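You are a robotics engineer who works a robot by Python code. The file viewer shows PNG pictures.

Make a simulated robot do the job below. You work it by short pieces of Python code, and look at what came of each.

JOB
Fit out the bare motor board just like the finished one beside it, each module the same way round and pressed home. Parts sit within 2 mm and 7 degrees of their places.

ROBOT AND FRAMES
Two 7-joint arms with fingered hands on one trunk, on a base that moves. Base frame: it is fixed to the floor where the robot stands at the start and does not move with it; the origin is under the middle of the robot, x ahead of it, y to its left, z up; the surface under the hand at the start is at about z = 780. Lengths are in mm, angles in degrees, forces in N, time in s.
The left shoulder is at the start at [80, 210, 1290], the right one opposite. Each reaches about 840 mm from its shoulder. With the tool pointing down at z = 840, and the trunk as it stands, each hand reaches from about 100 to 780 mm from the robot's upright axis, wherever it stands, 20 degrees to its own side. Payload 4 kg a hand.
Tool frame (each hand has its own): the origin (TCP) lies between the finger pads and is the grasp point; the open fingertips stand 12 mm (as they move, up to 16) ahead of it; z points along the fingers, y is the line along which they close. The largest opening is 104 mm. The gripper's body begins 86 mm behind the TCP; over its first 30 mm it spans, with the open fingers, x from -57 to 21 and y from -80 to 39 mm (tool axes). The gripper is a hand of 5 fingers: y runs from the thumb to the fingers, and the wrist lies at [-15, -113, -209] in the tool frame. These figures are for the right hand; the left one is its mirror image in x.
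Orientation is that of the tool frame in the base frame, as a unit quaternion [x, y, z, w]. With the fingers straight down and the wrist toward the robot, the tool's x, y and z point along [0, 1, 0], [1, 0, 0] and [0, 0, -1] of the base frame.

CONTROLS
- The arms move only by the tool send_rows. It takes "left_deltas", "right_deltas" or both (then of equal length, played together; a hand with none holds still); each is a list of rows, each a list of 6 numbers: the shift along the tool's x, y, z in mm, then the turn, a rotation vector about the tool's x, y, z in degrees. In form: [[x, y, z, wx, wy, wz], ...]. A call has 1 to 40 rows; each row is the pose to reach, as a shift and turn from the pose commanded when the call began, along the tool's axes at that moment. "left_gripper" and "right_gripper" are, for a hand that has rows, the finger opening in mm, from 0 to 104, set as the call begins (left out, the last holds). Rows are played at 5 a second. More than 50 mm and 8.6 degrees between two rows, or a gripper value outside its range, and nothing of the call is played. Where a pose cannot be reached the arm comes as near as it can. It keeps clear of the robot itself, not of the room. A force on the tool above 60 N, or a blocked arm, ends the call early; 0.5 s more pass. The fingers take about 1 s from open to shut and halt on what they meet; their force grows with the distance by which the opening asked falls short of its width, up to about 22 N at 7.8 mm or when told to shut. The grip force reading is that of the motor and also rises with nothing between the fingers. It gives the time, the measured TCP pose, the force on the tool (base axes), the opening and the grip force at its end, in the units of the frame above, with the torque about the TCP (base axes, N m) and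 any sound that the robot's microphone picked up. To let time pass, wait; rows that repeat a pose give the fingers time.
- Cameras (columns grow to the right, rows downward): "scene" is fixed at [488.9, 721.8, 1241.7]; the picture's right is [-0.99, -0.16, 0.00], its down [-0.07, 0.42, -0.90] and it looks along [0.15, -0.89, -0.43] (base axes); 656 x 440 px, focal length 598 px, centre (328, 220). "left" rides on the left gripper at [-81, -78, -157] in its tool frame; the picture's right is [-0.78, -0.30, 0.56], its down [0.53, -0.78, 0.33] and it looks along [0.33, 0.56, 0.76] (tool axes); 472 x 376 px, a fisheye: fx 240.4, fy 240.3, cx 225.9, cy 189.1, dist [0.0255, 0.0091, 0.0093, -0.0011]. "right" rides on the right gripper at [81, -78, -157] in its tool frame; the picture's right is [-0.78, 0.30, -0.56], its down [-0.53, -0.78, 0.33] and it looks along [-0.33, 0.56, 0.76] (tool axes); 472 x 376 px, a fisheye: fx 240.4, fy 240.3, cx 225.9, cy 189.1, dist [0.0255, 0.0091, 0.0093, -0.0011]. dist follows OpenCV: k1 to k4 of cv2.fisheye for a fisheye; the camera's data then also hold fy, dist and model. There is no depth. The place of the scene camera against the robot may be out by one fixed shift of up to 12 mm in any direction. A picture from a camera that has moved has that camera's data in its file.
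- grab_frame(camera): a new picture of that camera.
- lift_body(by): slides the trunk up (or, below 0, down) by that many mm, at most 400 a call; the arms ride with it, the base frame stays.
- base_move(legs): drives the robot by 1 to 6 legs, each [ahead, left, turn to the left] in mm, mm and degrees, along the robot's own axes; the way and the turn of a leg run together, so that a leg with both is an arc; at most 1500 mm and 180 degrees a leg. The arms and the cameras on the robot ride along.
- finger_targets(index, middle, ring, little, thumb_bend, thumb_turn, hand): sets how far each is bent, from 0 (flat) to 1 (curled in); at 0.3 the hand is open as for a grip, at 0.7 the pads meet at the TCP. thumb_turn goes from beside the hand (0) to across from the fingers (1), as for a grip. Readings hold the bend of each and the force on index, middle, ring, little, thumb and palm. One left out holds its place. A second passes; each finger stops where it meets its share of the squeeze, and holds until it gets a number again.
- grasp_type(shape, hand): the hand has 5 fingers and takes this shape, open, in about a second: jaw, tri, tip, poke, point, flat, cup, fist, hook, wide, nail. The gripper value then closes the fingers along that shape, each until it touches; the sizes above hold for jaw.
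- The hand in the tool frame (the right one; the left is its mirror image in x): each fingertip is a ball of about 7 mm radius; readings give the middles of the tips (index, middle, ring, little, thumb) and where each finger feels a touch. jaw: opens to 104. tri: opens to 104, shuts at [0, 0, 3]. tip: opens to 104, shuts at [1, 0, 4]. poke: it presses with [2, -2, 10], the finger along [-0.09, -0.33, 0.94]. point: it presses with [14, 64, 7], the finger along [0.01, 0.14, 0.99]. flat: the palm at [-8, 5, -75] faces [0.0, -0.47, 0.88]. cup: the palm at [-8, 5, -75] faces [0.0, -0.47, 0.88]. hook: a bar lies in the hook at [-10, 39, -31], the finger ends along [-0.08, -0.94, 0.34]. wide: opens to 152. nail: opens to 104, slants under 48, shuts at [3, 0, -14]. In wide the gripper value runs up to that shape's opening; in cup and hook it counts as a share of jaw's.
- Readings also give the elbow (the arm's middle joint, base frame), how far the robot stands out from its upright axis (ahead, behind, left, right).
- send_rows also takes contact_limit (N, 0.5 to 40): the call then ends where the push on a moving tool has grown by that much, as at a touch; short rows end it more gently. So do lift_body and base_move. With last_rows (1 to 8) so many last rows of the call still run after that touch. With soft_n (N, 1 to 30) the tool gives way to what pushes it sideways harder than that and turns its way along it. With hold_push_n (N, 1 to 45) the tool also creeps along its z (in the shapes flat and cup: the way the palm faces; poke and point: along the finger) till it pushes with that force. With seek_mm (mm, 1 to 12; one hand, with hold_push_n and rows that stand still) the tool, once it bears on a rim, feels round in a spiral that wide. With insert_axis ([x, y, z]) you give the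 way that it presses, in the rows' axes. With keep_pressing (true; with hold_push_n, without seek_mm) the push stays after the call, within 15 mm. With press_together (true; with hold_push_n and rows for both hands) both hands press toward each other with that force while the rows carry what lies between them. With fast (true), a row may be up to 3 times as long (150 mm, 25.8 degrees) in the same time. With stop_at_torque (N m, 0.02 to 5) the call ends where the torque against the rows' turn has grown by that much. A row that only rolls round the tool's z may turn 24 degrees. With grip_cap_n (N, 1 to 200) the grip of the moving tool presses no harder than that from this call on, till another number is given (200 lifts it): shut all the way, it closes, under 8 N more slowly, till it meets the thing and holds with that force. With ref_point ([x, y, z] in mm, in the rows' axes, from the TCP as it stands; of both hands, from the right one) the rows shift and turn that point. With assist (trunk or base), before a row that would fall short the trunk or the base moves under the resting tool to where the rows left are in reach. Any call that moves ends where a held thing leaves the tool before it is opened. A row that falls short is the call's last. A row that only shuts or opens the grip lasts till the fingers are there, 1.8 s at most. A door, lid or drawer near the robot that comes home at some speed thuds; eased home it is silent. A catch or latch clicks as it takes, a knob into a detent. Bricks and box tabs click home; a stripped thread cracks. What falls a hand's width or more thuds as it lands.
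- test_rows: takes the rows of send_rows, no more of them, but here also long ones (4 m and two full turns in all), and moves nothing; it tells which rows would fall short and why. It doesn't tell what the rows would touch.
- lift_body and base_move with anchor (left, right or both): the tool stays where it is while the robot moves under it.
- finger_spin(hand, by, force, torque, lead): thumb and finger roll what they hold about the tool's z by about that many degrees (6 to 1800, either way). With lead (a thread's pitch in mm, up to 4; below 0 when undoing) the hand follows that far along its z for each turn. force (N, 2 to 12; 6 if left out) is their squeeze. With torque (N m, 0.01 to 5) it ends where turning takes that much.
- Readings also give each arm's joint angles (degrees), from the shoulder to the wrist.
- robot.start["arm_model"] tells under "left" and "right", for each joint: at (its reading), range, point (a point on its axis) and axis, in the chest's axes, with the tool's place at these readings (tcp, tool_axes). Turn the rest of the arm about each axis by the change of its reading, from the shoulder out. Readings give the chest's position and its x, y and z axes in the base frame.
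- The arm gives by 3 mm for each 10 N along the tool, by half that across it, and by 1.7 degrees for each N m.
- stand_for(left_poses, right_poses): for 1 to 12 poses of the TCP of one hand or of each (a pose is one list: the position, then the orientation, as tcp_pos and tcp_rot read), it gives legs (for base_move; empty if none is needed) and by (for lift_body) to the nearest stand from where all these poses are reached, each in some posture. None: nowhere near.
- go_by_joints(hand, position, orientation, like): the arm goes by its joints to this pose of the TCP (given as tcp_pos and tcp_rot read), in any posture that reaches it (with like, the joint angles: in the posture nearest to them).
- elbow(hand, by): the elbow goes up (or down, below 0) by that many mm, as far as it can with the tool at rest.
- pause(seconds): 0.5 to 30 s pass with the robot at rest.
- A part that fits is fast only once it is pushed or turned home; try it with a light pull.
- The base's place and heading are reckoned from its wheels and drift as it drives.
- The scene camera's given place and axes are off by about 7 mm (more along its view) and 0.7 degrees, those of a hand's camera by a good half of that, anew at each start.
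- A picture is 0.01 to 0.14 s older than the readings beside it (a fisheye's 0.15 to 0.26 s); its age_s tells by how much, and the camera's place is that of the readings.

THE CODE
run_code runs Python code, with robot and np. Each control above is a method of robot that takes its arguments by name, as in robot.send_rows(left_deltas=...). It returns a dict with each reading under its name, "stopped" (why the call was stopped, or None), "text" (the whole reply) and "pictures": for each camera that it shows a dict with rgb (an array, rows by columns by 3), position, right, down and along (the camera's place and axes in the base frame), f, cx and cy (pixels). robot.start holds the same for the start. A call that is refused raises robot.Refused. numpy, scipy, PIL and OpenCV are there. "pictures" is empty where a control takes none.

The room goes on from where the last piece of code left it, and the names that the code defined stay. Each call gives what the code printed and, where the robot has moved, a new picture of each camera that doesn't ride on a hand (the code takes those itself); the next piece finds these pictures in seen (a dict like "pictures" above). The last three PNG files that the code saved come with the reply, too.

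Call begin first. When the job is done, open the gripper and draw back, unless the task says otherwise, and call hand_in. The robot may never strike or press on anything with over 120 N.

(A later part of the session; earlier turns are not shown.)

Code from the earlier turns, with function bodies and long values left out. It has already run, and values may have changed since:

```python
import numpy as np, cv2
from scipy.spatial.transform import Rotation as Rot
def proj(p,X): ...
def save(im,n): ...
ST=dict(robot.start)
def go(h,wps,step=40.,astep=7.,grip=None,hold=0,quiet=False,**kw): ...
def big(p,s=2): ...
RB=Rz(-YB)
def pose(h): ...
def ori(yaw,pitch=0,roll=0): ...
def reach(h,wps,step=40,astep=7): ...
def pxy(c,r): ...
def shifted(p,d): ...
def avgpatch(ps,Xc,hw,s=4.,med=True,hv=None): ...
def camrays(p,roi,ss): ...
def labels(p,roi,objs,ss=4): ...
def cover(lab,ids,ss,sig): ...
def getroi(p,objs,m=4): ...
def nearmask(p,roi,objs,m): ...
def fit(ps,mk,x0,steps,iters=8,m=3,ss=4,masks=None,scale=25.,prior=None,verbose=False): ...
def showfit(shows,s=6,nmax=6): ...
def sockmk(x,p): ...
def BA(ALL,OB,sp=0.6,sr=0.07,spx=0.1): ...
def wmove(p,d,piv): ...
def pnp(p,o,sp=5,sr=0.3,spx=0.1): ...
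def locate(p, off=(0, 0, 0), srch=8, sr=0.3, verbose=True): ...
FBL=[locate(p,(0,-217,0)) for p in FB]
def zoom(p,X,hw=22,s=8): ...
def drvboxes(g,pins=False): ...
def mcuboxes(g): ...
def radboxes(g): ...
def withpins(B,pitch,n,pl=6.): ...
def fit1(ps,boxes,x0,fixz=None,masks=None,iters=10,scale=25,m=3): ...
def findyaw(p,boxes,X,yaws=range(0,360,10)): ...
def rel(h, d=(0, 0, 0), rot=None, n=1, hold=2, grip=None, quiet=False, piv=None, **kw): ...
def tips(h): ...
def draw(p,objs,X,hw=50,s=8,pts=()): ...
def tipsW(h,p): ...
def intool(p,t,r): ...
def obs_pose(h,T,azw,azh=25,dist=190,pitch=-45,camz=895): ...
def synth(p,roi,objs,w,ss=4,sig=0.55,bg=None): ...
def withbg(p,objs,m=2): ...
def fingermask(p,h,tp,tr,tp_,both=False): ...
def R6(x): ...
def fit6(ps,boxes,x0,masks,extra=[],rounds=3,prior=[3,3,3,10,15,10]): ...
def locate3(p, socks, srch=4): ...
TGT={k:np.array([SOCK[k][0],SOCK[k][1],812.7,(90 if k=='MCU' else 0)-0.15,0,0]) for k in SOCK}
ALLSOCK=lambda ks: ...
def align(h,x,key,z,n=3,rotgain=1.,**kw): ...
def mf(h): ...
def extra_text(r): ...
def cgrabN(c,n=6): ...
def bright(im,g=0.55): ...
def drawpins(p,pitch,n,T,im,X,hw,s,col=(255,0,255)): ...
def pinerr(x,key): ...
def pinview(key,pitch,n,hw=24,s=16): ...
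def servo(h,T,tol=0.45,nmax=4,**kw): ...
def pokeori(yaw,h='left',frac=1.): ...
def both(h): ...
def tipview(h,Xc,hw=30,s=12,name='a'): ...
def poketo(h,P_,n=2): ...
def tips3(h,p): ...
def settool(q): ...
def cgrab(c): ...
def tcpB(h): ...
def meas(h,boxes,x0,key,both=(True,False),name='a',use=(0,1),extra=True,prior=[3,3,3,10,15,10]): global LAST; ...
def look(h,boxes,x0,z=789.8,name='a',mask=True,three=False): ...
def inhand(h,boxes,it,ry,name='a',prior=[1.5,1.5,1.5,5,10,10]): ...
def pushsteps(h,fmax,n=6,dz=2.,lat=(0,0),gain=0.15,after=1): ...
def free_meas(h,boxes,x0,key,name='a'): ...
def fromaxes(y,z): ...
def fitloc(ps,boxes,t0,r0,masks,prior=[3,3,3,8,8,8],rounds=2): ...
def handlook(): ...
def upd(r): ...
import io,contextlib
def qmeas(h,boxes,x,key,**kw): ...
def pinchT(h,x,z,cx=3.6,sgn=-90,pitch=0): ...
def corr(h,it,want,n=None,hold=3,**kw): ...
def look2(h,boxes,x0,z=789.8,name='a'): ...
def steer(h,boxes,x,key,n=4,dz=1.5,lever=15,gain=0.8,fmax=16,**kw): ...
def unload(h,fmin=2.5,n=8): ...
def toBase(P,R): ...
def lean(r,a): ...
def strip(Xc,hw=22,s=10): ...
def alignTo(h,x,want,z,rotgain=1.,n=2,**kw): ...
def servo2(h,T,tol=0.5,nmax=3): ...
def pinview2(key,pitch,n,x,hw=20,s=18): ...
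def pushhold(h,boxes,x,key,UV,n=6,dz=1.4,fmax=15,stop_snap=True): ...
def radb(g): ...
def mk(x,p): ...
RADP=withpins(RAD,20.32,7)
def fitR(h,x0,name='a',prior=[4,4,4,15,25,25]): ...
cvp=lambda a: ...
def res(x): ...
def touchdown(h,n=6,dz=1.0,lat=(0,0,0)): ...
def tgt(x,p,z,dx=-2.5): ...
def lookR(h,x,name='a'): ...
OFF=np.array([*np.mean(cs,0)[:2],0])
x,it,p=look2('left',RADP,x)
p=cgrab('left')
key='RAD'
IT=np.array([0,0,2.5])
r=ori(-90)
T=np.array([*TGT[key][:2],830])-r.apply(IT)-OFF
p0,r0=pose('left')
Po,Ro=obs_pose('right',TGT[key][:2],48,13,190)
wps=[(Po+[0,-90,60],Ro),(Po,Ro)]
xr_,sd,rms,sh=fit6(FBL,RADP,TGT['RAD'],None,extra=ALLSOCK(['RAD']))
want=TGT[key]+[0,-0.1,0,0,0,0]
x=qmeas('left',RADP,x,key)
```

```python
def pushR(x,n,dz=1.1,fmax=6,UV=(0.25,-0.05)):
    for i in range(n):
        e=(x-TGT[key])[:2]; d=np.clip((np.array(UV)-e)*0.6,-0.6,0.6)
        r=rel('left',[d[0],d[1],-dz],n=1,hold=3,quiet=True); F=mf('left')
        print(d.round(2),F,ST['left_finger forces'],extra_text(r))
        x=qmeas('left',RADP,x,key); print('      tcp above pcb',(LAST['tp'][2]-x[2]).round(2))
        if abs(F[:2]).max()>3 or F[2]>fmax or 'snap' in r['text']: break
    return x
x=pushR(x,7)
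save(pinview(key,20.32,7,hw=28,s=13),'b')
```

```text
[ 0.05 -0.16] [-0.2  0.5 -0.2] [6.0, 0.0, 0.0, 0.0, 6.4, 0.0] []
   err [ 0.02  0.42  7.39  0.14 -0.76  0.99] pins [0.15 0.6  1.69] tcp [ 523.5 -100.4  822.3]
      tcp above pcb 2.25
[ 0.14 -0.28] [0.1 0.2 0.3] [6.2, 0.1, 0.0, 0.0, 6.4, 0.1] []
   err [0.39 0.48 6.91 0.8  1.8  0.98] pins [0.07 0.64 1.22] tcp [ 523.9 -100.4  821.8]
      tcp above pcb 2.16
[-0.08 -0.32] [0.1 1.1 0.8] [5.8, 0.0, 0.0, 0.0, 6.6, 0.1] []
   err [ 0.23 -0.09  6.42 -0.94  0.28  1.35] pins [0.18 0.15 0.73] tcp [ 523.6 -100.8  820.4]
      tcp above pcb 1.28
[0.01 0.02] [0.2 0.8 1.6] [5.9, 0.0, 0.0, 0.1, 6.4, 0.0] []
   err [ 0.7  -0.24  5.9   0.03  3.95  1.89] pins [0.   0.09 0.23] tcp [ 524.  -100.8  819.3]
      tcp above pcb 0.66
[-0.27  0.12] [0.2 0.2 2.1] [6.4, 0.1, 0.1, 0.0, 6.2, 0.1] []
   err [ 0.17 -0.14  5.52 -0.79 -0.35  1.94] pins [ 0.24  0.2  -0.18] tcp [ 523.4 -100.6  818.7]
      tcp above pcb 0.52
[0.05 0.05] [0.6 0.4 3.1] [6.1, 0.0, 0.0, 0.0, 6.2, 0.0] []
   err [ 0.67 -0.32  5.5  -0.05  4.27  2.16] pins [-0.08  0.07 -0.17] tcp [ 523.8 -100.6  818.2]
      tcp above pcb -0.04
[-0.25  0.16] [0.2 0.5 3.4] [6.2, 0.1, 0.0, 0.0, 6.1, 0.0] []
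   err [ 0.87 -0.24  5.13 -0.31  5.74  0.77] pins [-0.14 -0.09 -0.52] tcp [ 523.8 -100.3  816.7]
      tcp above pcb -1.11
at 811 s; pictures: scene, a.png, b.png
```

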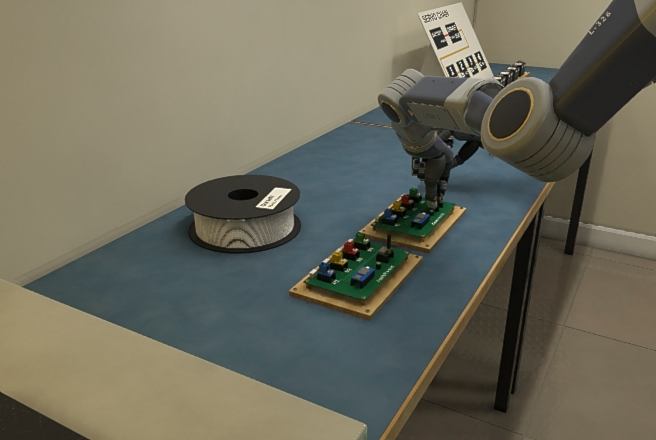

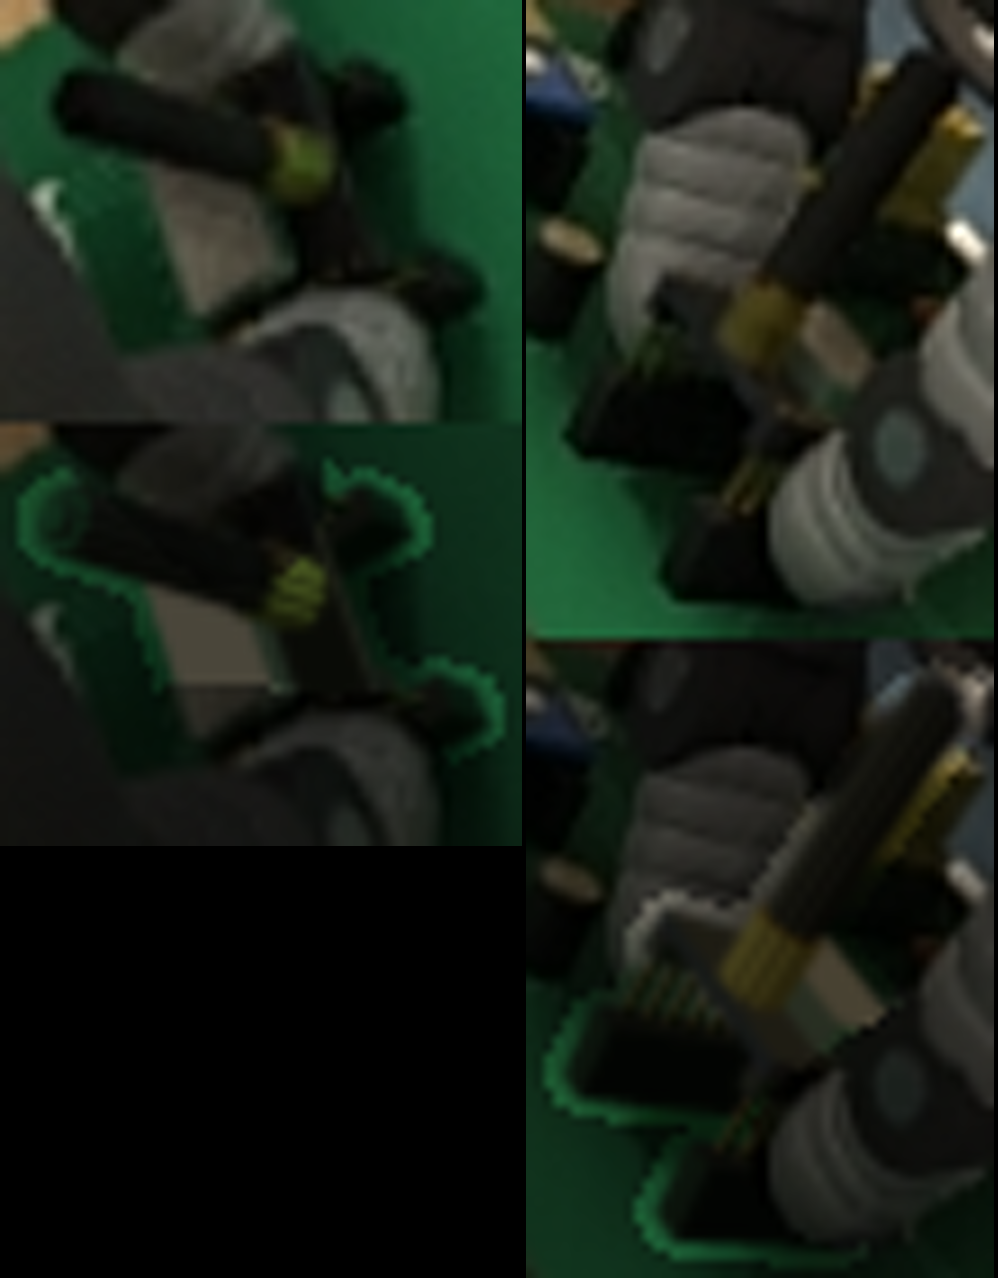

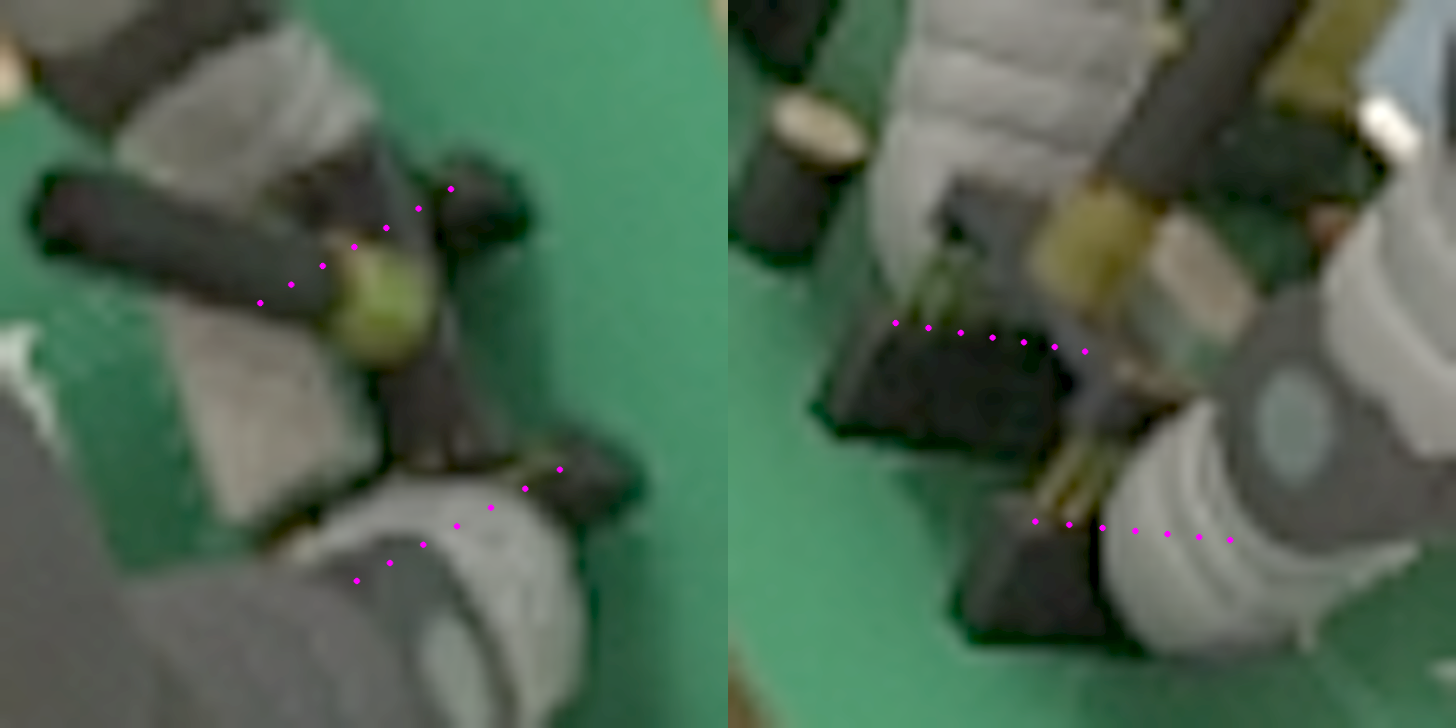

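```python
for i in range(3):
    if x[4]<1.5: break
    rel('left',[-0.6,0,0.1],n=1,hold=3,quiet=True); print(mf('left'))
    x=qmeas('left',RADP,x,key)
rel('left',[0,-1.3,0.6],n=3,hold=4,grip=27); print(tips('left'))
x=qmeas('left',RADP,x,key)
if max(ST['left_finger forces'])<0.4:
    rel('left',[0,0,16],n=4,hold=4)
    x=meas('left',RADP,x,key)
save(pinview(key,20.32,7,hw=28,s=13),'b')
```

```text
[0.2 0.1 3.6]
   err [0.75 0.22 4.86 0.48 3.5  1.  ] pins [ 0.13  0.39 -0.82] tcp [ 523.7 -100.2  816.6]
[1.5 0.4 2.3]
   err [-0.95  0.09  5.08 -0.12 -6.3   0.66] pins [ 0.15  0.2  -0.56] tcp [ 522.5 -100.2  816.8]
left pos [ 521.2 -103.7  815.7] ypr [-89.8  -0.   -1.5] F [-0.5 -0.6  0.8] w 27.1 gf 0.2 ff [0.1, 0.0, 0.0, 0.0, 0.0, 0.1] J [  1.  40. -52.  53.  64. -62. -62.] stopped: None
[[  0.8  21.6   3.9]
 [  1.2 -21.    3.1]]
   err [-0.8   0.21  5.06  0.29 -6.23  0.32] pins [ 0.3   0.27 -0.58] tcp [ 522.  -101.9  816.4]
left pos [ 523.5 -102.9  832.1] ypr [-89.8  -0.   -1.5] F [ 0.3 -0.3  0.8] w 27.1 gf 0.2 ff [0.1, 0.0, 0.0, 0.1, 0.0, 0.0] J [  2.  40. -52.  56.  63. -64. -60.] stopped: None
locate n 10 corr [ 0.41 -0.24  0.16 -0.02 -0.01 -0.01] err 0.12 0.33
 feats ['w4', 'M2', 'M4', 't1', 't2', 't3', 't4', 'cap'] [-0.87  0.7   0.04 -0.03  0.01  0.07] [0.09 0.03 0.05 0.07 0.08 0.12 0.12 0.2 ]
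module [ 522.4  -101.82  817.68   -0.15   -6.18    0.12] err [-0.78  0.12  4.98  0.   -6.18  0.12] pins [ 0.31  0.14 -0.66] rms 5.6 tcp [ 522.79 -102.39  832.51] in tool [ 0.   -0.54 14.83]
at 817 s; pictures: scene, a.png, b.png
```

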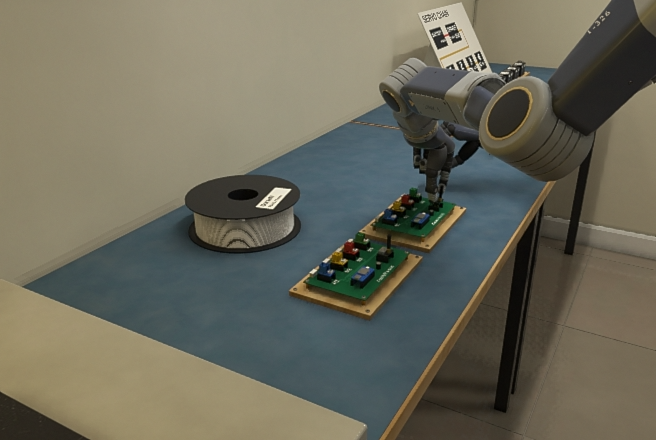

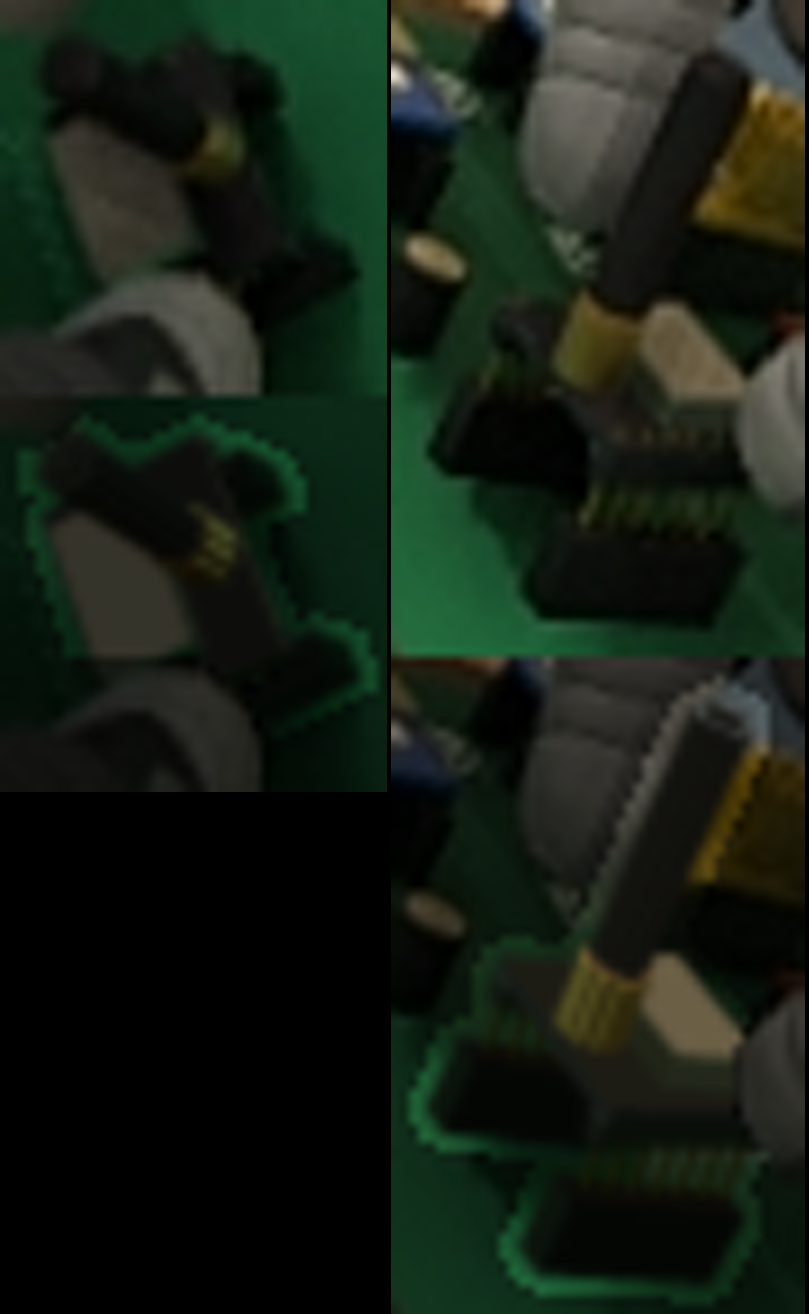

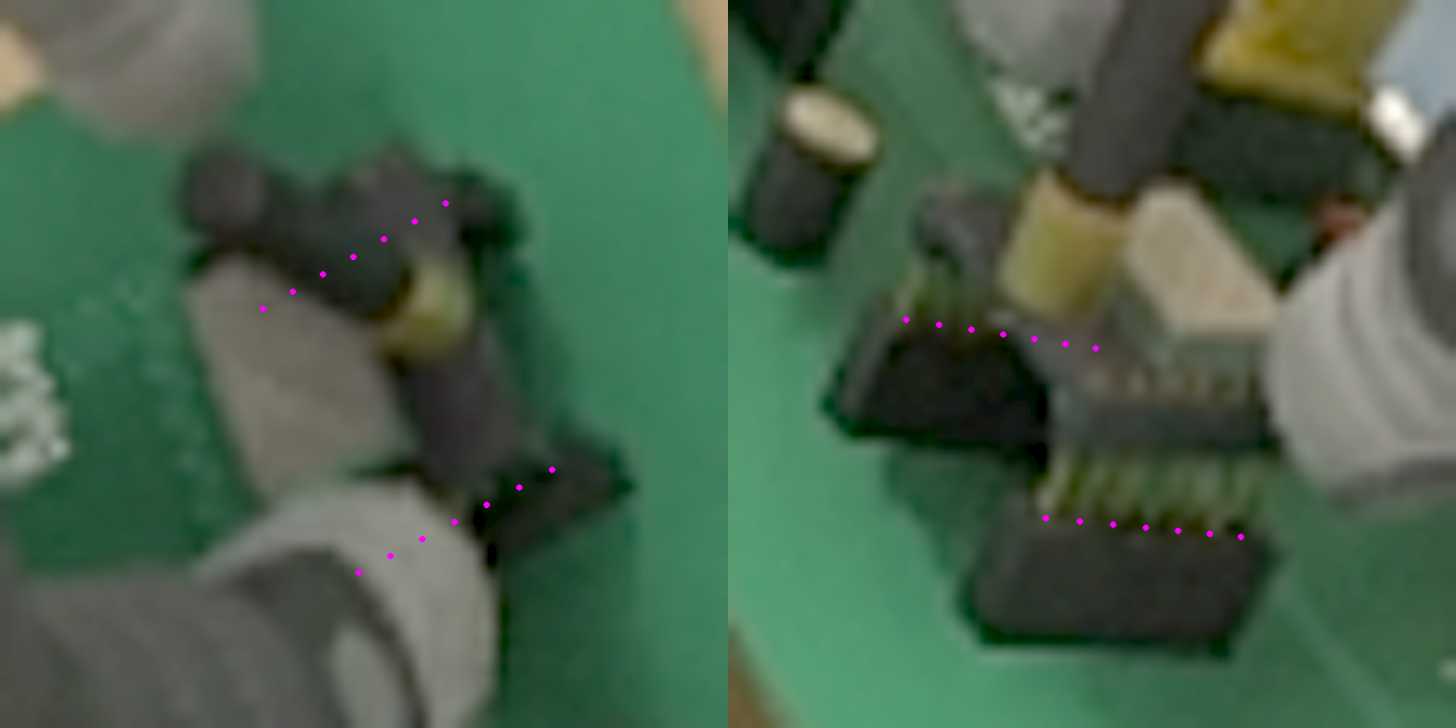

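```python
p0,r0=pose('left')
go('left',[(p0+[1.5,0,6],ori(-90,-2,-1.0))],astep=3,hold=1,quiet=True)
rel('left',[0,0,0],n=1,hold=5,grip=12,grip_cap_n=200,quiet=True)
rel('left',[0,0,0],n=1,hold=5,grip=6); print(tips('left'))
servo2('left',[524.2,-102.2,837.0])
x=meas('left',RADP,x,key)
print([t[0].round(1) for t in tipsW('left',LAST['qs'][0])])
save(np.hstack([bright(draw(q,[],[523,-102,824],34,11,tipsW('left',LAST['qs'][0])),.6) for q in LAST['qs']]),'b')
```

```text
left pos [ 524.9 -101.7  836.3] ypr [-89.7  -1.9  -1. ] F [ 0.7  0.2 -0.5] w 3.5 gf 0.0 ff [0.0, 0.0, 0.0, 0.0, 0.1, 0.1] J [  4.  39. -51.  57.  64. -64. -62.] stopped: None
[[ -1.2  10.3   4.9]
 [  0.  -12.2   3. ]]
  servo [ 0.06 -0.63 -1.31]
  servo [ 0.38 -0.06 -0.46]
locate n 10 corr [ 0.79 -0.69  1.4  -0.02 -0.03  0.01] err 0.09 0.27
 feats ['w4', 'M4', 't1', 't2', 't3', 't4', 'cap'] [-1.05  0.62  0.08 -0.05  0.02  0.07] [0.1  0.05 0.07 0.04 0.13 0.12 0.12]
module [ 521.75 -102.    817.7     1.43   -5.01   -0.43] err [-1.43 -0.06  5.    1.58 -5.01 -0.43] pins [-0.54 -0.11 -0.66] rms 5.4 tcp [ 523.81 -102.14  837.46] in tool [-1.72 -0.8  19.78]
[array([ 522.6, -112.6,  832.9]), array([523.7, -90. , 834.1])]
at 822 s; pictures: scene, a.png, b.png
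```

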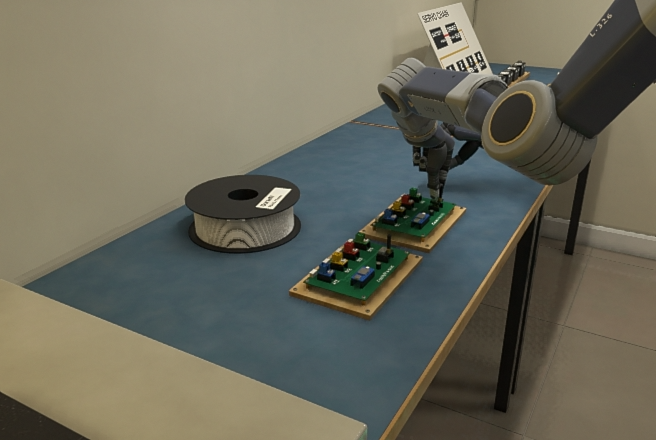

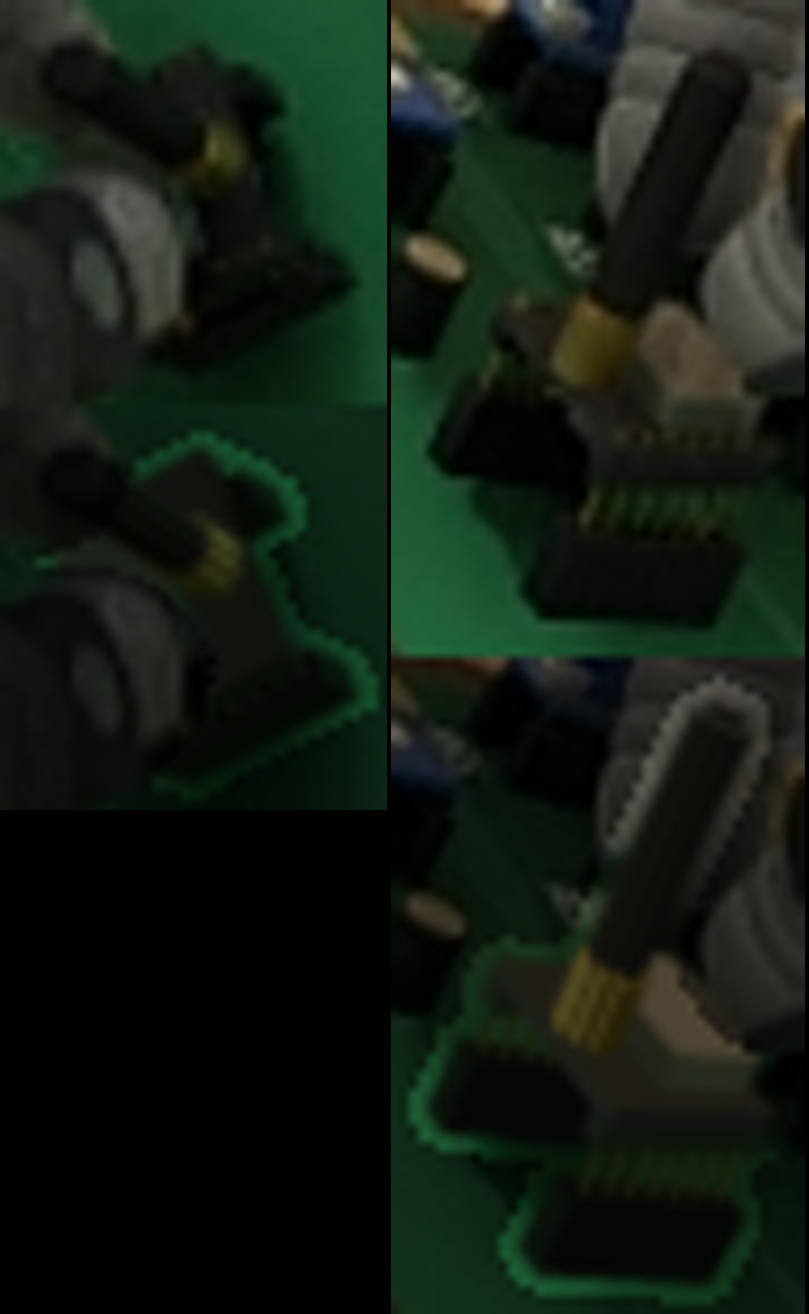

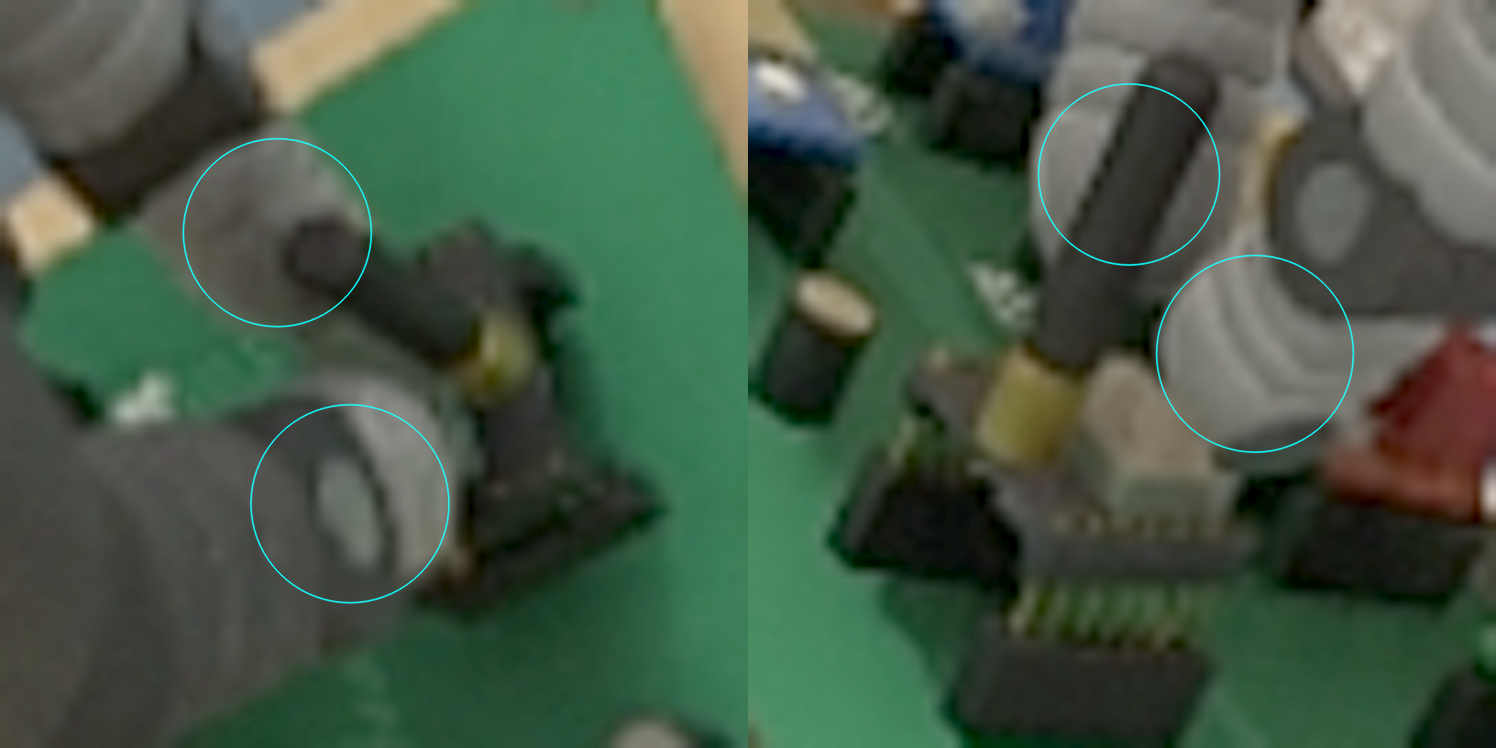

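```python
PV=np.array([523.45,-101.85])
def rpose(y):
    R=Rot.from_euler('ZYX',[0,y[1],y[2]],degrees=True); return np.array([*PV,808.3+y[0]])+R.apply([0,0,10.1]),R
def rmeas(y):
    ql=settool(locate(cgrab('left'),off=OFF,sr=0.07,verbose=False))
    with contextlib.redirect_stdout(io.StringIO()): qr=locate3(shifted(cgrab('right'),OFF),[])
    qs=[ql,qr]; ms=[fingermask(q,'left',ql['tp'],ql['tr'],tips('left'),False) for q in qs]
    mk=lambda y,p: ALLSOCK(['RAD'])+[(RADP,*rpose(y))]
    y=np.array(y,float)
    for k in range(3):
        y,sd,rms,sh=fit([withbg(q,mk(y,q),2) for q in qs[1:]],mk,y,[.35,1.5,1.5],iters=6,m=2,masks=ms[1:],scale=35,prior=[3,10,1.5])
    global LAST; LAST=dict(qs=qs,tp=ql['tp'],tr=ql['tr'])
    print('   depth,pitch,roll',y.round(2),'left to go',(y[0]+5.9).round(2),'rms',round(rms,1),'tcp',ql['tp'].round(2)); save(showfit(sh,9),'a'); return y
y=rmeas([-0.66,-6,0])
rel('left',[0.2,-0.3,-3.0],n=2,hold=3,quiet=True); print(mf('left'),ST['left_finger forces'])
for i in range(5):
    r=rel('left',[0,0,-0.9],n=1,hold=3,quiet=True); F=mf('left'); print(F,ST['left_finger forces'],ST.get('left_touch'))
    y=rmeas(y)
    if F[2]>2.5: break
save(np.hstack([bright(draw(q,[],[523,-102,824],34,11,[]),.6) for q in LAST['qs']]),'b')
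```

```text
depth,pitch,roll [-0.56 -6.61  0.41] left to go 5.34 rms 6.2 tcp [ 523.81 -102.14  837.46]
[ 0.  -0.  -0.2] [0.0, 0.0, 0.0, 0.0, 0.0, 0.1]
[ 0.  0. -0.] [0.0, 0.1, 0.0, 0.0, 0.0, 0.1] None
   depth,pitch,roll [-0.69 -6.65  0.56] left to go 5.21 rms 6.0 tcp [ 524.12 -102.55  834.48]
[0.2 0.  0.1] [0.1, 0.1, 0.0, 0.1, 0.1, 0.0] None
   depth,pitch,roll [ 0.02 -7.53  1.72] left to go 5.92 rms 5.9 tcp [ 524.75 -102.56  832.87]
[0.1 0.1 0.2] [0.0, 0.1, 0.1, 0.0, 0.2, 0.1] None
   depth,pitch,roll [ 0.45 -8.88  2.78] left to go 6.35 rms 5.9 tcp [ 524.63 -102.52  832.8 ]
[0.4 0.2 1.5] [0.2, 0.0, 0.0, 0.1, 1.7, 0.0] [None, None, None, None, [1.4, -8.9, 10.7]]
   depth,pitch,roll [ 0.71 -6.93  1.38] left to go 6.61 rms 6.0 tcp [ 524.41 -102.95  831.88]
[0.8 0.1 2.2] [0.4, 0.0, 0.1, 0.0, 2.3, 0.0] [[-0.9, 7.1, 9.4], None, None, None, [0.8, -9.1, 8.9]]
   depth,pitch,roll [-0.99 -2.59 -4.27] left to go 4.91 rms 6.5 tcp [ 523.62 -102.67  830.53]
at 828 s; pictures: scene, a.png, b.png
```

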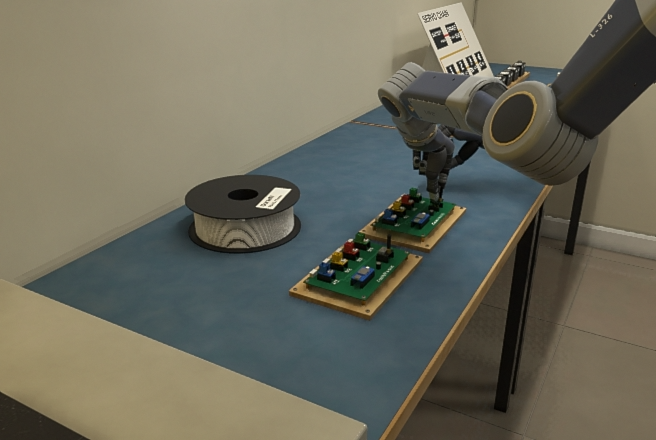

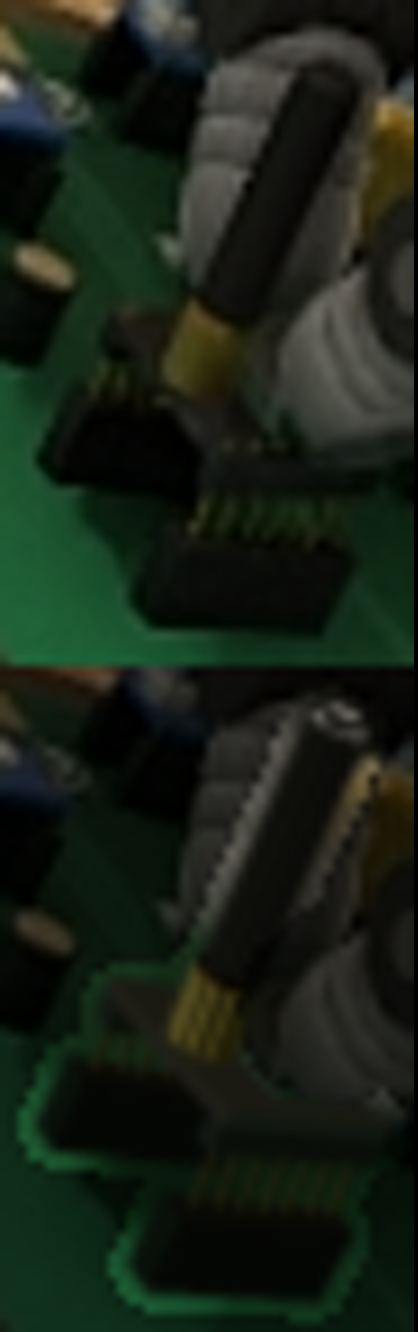

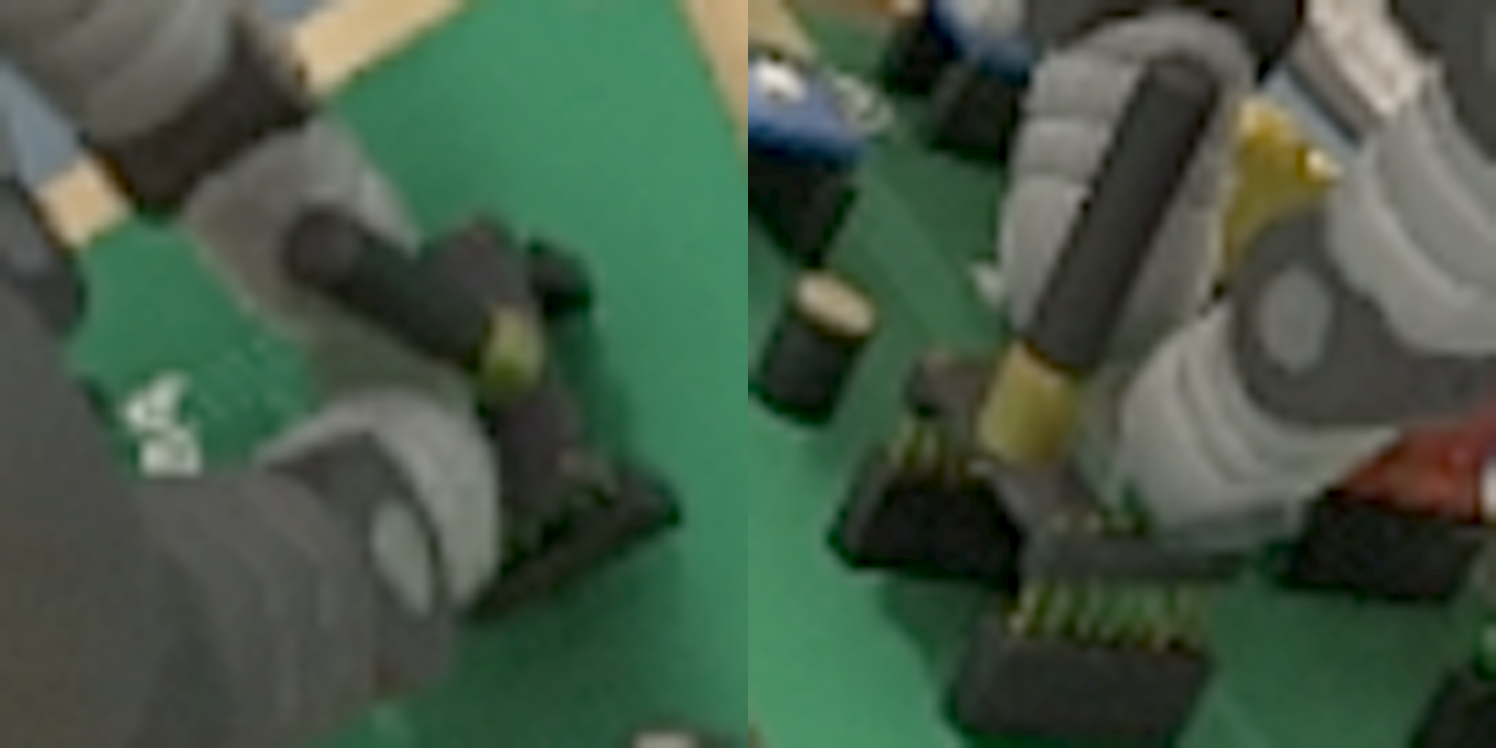

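```python
REFP=LAST['qs'][1]; Xr=[523,-102,826]
def stripR(): 
    q=dict(REFP); q['rgb']=cgrab('right')['rgb']; im=bright(zoom(q,Xr,34,7))[:,70:-60].copy()
    o=np.round(proj(q,Xr))-34
    for dz,c in((0,(255,0,255)),(5,(0,255,255))):
        for P_ in([-5.2,0,30],[-5.2,0,6.9],[8.8,-11.5,0],[-8.8,-11.5,0],[-8.8,11.5,0]):
            cv2.circle(im,tuple((np.round((proj(q,np.array([*PV,812.5+dz])+P_)-o+.5)*7-.5).astype(int)-[70,0]).tolist()),3,c,-1)
    return im
ims=[stripR()]
piv=pose('left')[0]+[0,0,-10]
r=rel('left',[0.3,0,-0.8],rot=Rot.from_rotvec([np.radians(2.5),0,0]),piv=piv,n=1,hold=3,quiet=True); print(mf('left'),ST['left_finger forces'],tcpB('left')[0].round(1)); ims.append(stripR())
for i in range(3):
    r=rel('left',[0.3,0,-1.0],n=1,hold=3,quiet=True); F=mf('left'); print(F,ST['left_finger forces'],tcpB('left')[0].round(1),extra_text(r)); ims.append(stripR())
    if F[2]>6 or abs(F[:2]).max()>2.5: break
save(np.hstack(ims),'b')
```

```text
[-0.7 -0.4  4.6] [4.9, 0.0, 0.0, 0.1, 4.0, 0.0] [ 523.7 -103.9  830.6]
[-0.3 -0.2  5.9] [4.4, 0.0, 0.0, 0.1, 6.1, 0.0] [ 524.6 -103.8  830.3] []
[-1.2  0.   6.9] [7.0, 0.1, 0.0, 0.0, 6.0, 0.1] [ 524.3 -103.9  829.8] []
at 832 s; pictures: scene, b.png
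```

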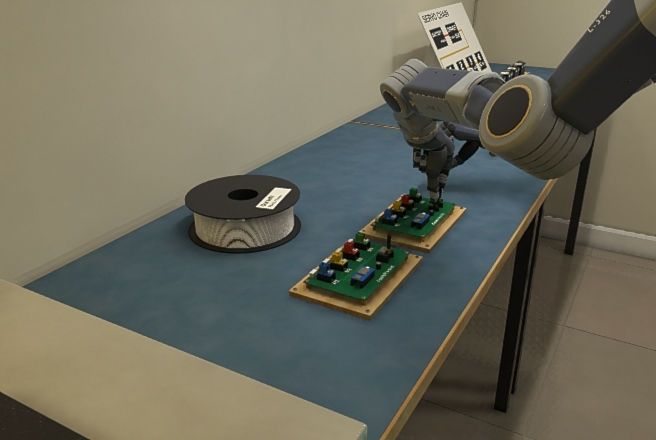

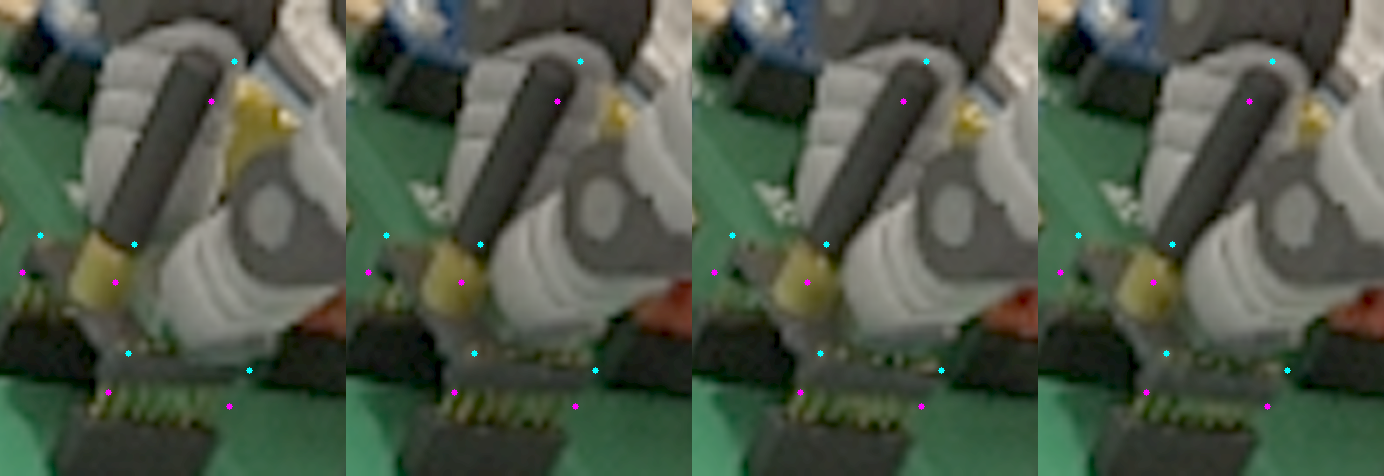

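```python
print(tips('left'),ST.get('left_touch'))
ims=[]
for i in range(4):
    r=rel('left',[0,0,-1.1],n=1,hold=3,quiet=True); F=mf('left'); print(F,ST['left_finger forces'],tcpB('left')[0].round(1),extra_text(r)); ims.append(stripR())
    if F[2]>13 or abs(F[:2]).max()>3 or 'snap' in r['text']: break
save(np.hstack(ims),'b'); y=rmeas([-2,0,0])
```

```text
[[-1.4  6.1  2.8]
 [ 0.6 -7.5  2. ]] [[0.1, 6.4, 8.6], None, None, None, [1.7, -7.5, 8.5]]
[-0.7  0.1  7.9] [8.0, 0.1, 0.0, 0.0, 8.1, 0.0] [ 524.9 -103.8  829.3] []
[-0.1  0.2  9.1] [7.3, 0.0, 0.1, 0.0, 6.8, 0.1] [ 525.1 -103.8  828.5] []
[-0.5 -0.3  9.5] [6.9, 0.1, 0.1, 0.0, 8.8, 0.1] [ 525.4 -103.7  828.5] []
[-0.3 -0.2 11.3] [8.5, 0.0, 0.0, 0.1, 9.9, 0.0] [ 525.3 -103.8  828. ] []
   depth,pitch,roll [-2.17  0.02  3.61] left to go 3.73 rms 6.0 tcp [ 525.28 -103.8   827.99]
at 837 s; pictures: scene, b.png, a.png
```

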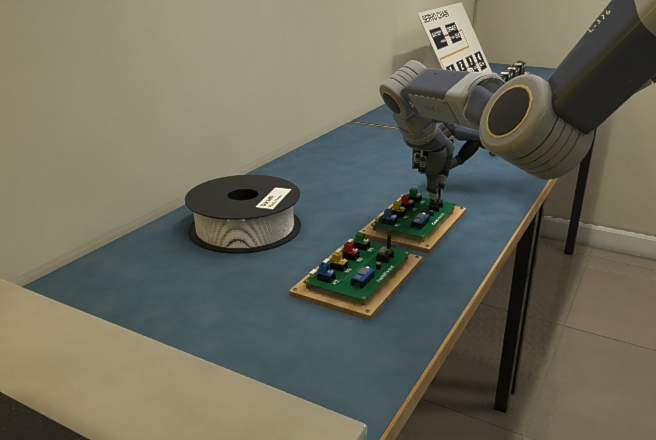

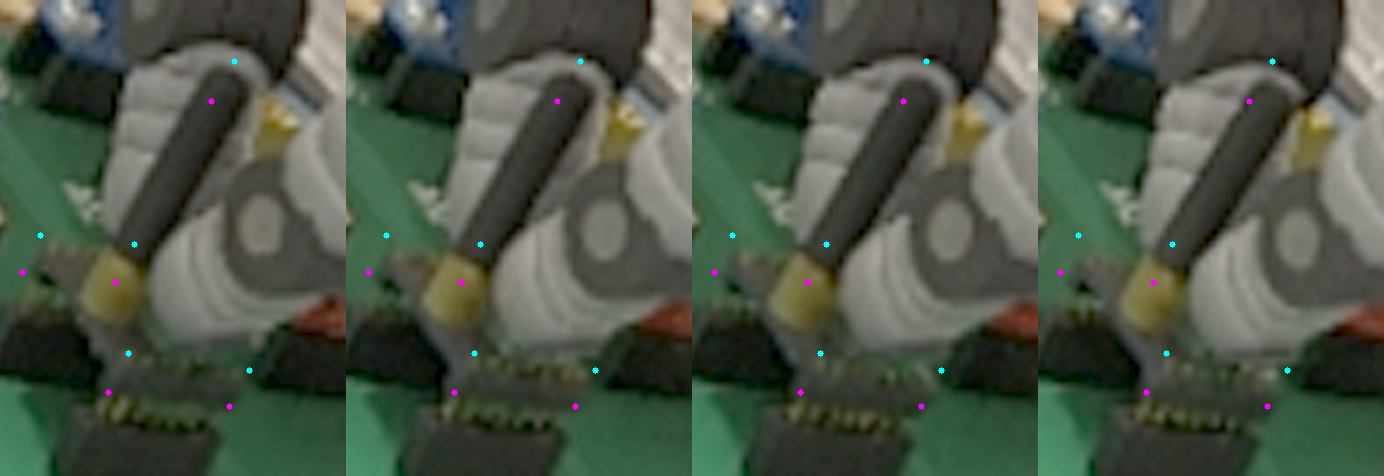

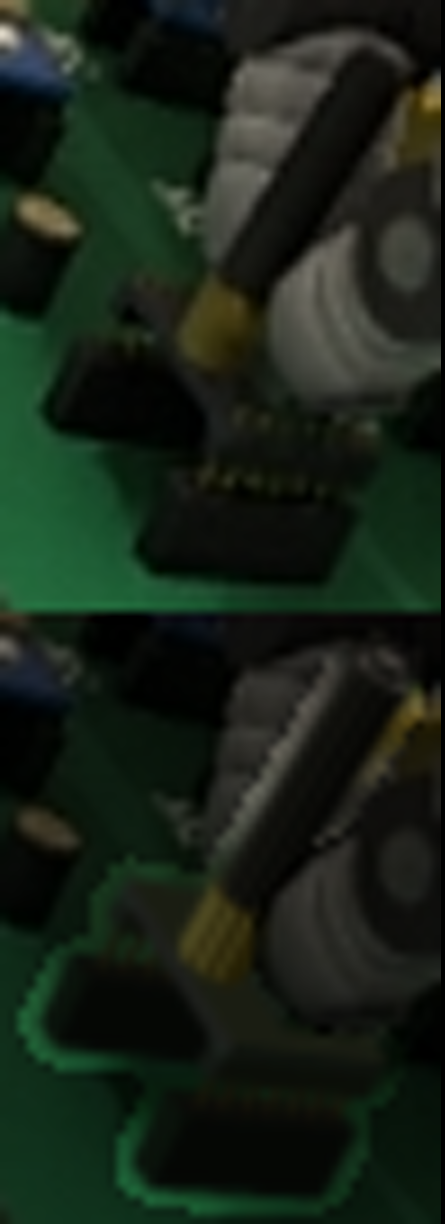

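```python
ims=[]; snapped=False
for i in range(5):
    tp=tcpB('left')[0]; d=np.clip((np.array([524.6,-103.1])-tp[:2])*0.6,-0.45,0.45)
    r=rel('left',[d[0],d[1],-1.1],n=1,hold=3,quiet=True); F=mf('left'); print(d.round(2),F,ST['left_finger forces'],tcpB('left')[0].round(1),extra_text(r)); ims.append(stripR())
    if F[2]>15.5 or abs(F[:2]).max()>3 or 'snap' in r['text']: break
save(np.hstack(ims),'b'); y=rmeas([-4.5,0,0])
```

```text
[-0.41  0.42] [ 0.6 -0.8  9. ] [7.8, 0.0, 0.0, 0.1, 5.8, 0.0] [ 524.8 -103.7  826.2] ['heard: snap']
   depth,pitch,roll [-5.12  1.89 -0.17] left to go 0.78 rms 5.7 tcp [ 524.8  -103.72  826.16]
at 839 s; pictures: scene, b.png, a.png
```

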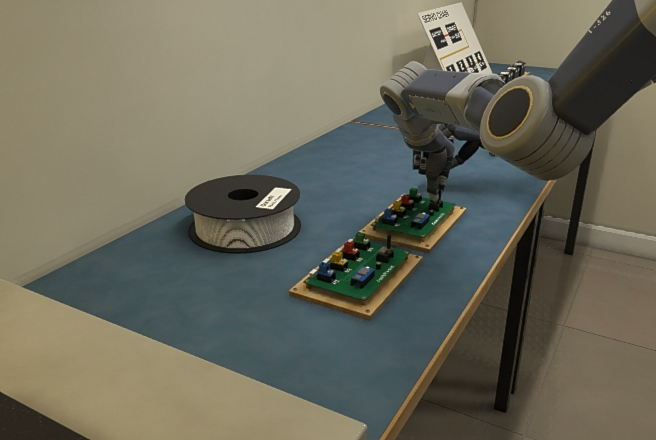

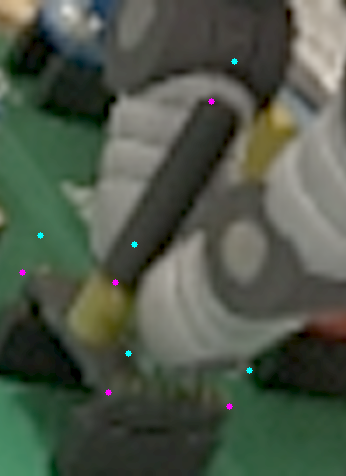

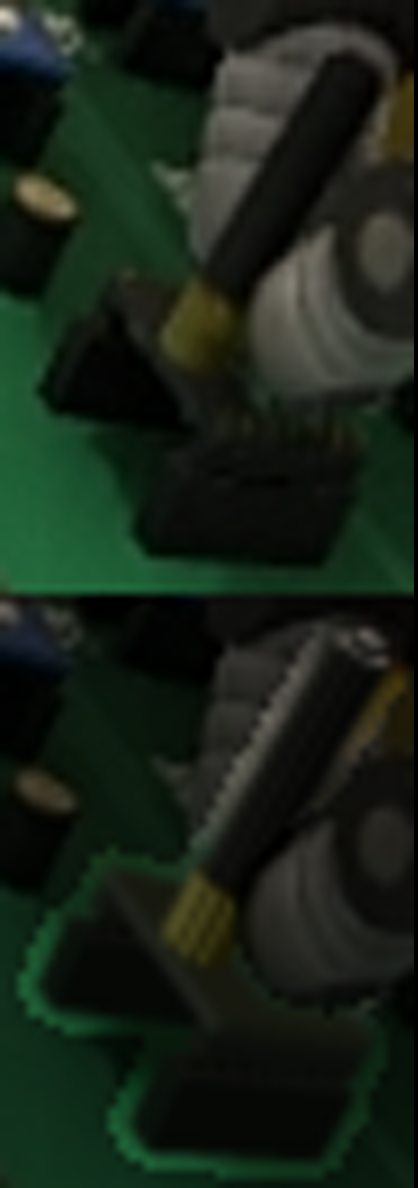

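```python
ims=[]
for i in range(5):
    r=rel('left',[-0.3,0.1,-1.1],n=1,hold=3,quiet=True); F=mf('left'); print(F,ST['left_finger forces'],tcpB('left')[0].round(1),extra_text(r)); ims.append(stripR())
    if F[2]>14.5 or abs(F[:2]).max()>3: break
unload('left',fmin=1.5)
rel('left',[0,0,3],n=1,hold=1,quiet=True)
rel('left',[0,0,2],n=1,hold=4,grip=24,quiet=True)
rel('left',[2,0,36],n=4,hold=4); ims.append(stripR())
x=free_meas('left',RADP,TGT[key],key)
save(np.hstack(ims),'b')
```

```text
[-0.1 -0.  10.3] [7.4, 0.1, 0.0, 0.0, 7.2, 0.0] [ 524.8 -103.9  825.5] []
[ 0.6 -0.4 10.9] [13.7, 0.0, 0.0, 0.1, 10.2, 0.0] [ 525.1 -103.6  825.2] []
[ 0.4  0.1 13.2] [8.8, 0.1, 0.0, 0.0, 9.5, 0.0] [ 524.8 -103.5  825.4] []
[ 0.4  0.4 15. ] [10.3, 0.0, 0.0, 0.0, 10.0, 0.0] [ 524.6 -103.5  825. ] []
 unload [ 1.3 -1.1  7.5]
 unload [ 1.4 -0.6  3.4]
 unload [ 1.9 -0.6  1.9]
 unload [-0.1 -0.5  2.1]
 unload [0.1 0.1 0.2]
left pos [ 526.  -103.4  865.2] ypr [-89.9   0.6  -0.8] F [ 1.2 -0.8  0.1] w 22.8 gf 0.0 ff [0.0, 0.0, 0.1, 0.0, 0.0, 0.0] J [  3.  42. -51.  60.  62. -68. -56.] stopped: None
 feats ['w4', 'M2', 'M4', 't1', 't2', 't3', 't4', 'cap'] [ 0.31  0.16 -0.87 -0.05  0.03 -0.01] [0.08 0.03 0.09 0.06 0.06 0.1  0.15 0.13]
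err [ 0.35 -0.05 -0.37 -1.22 -0.81  0.29] pins [ 0.5   0.   -6.07] rms 6.1
at 853 s; pictures: scene, a.png, b.png
```

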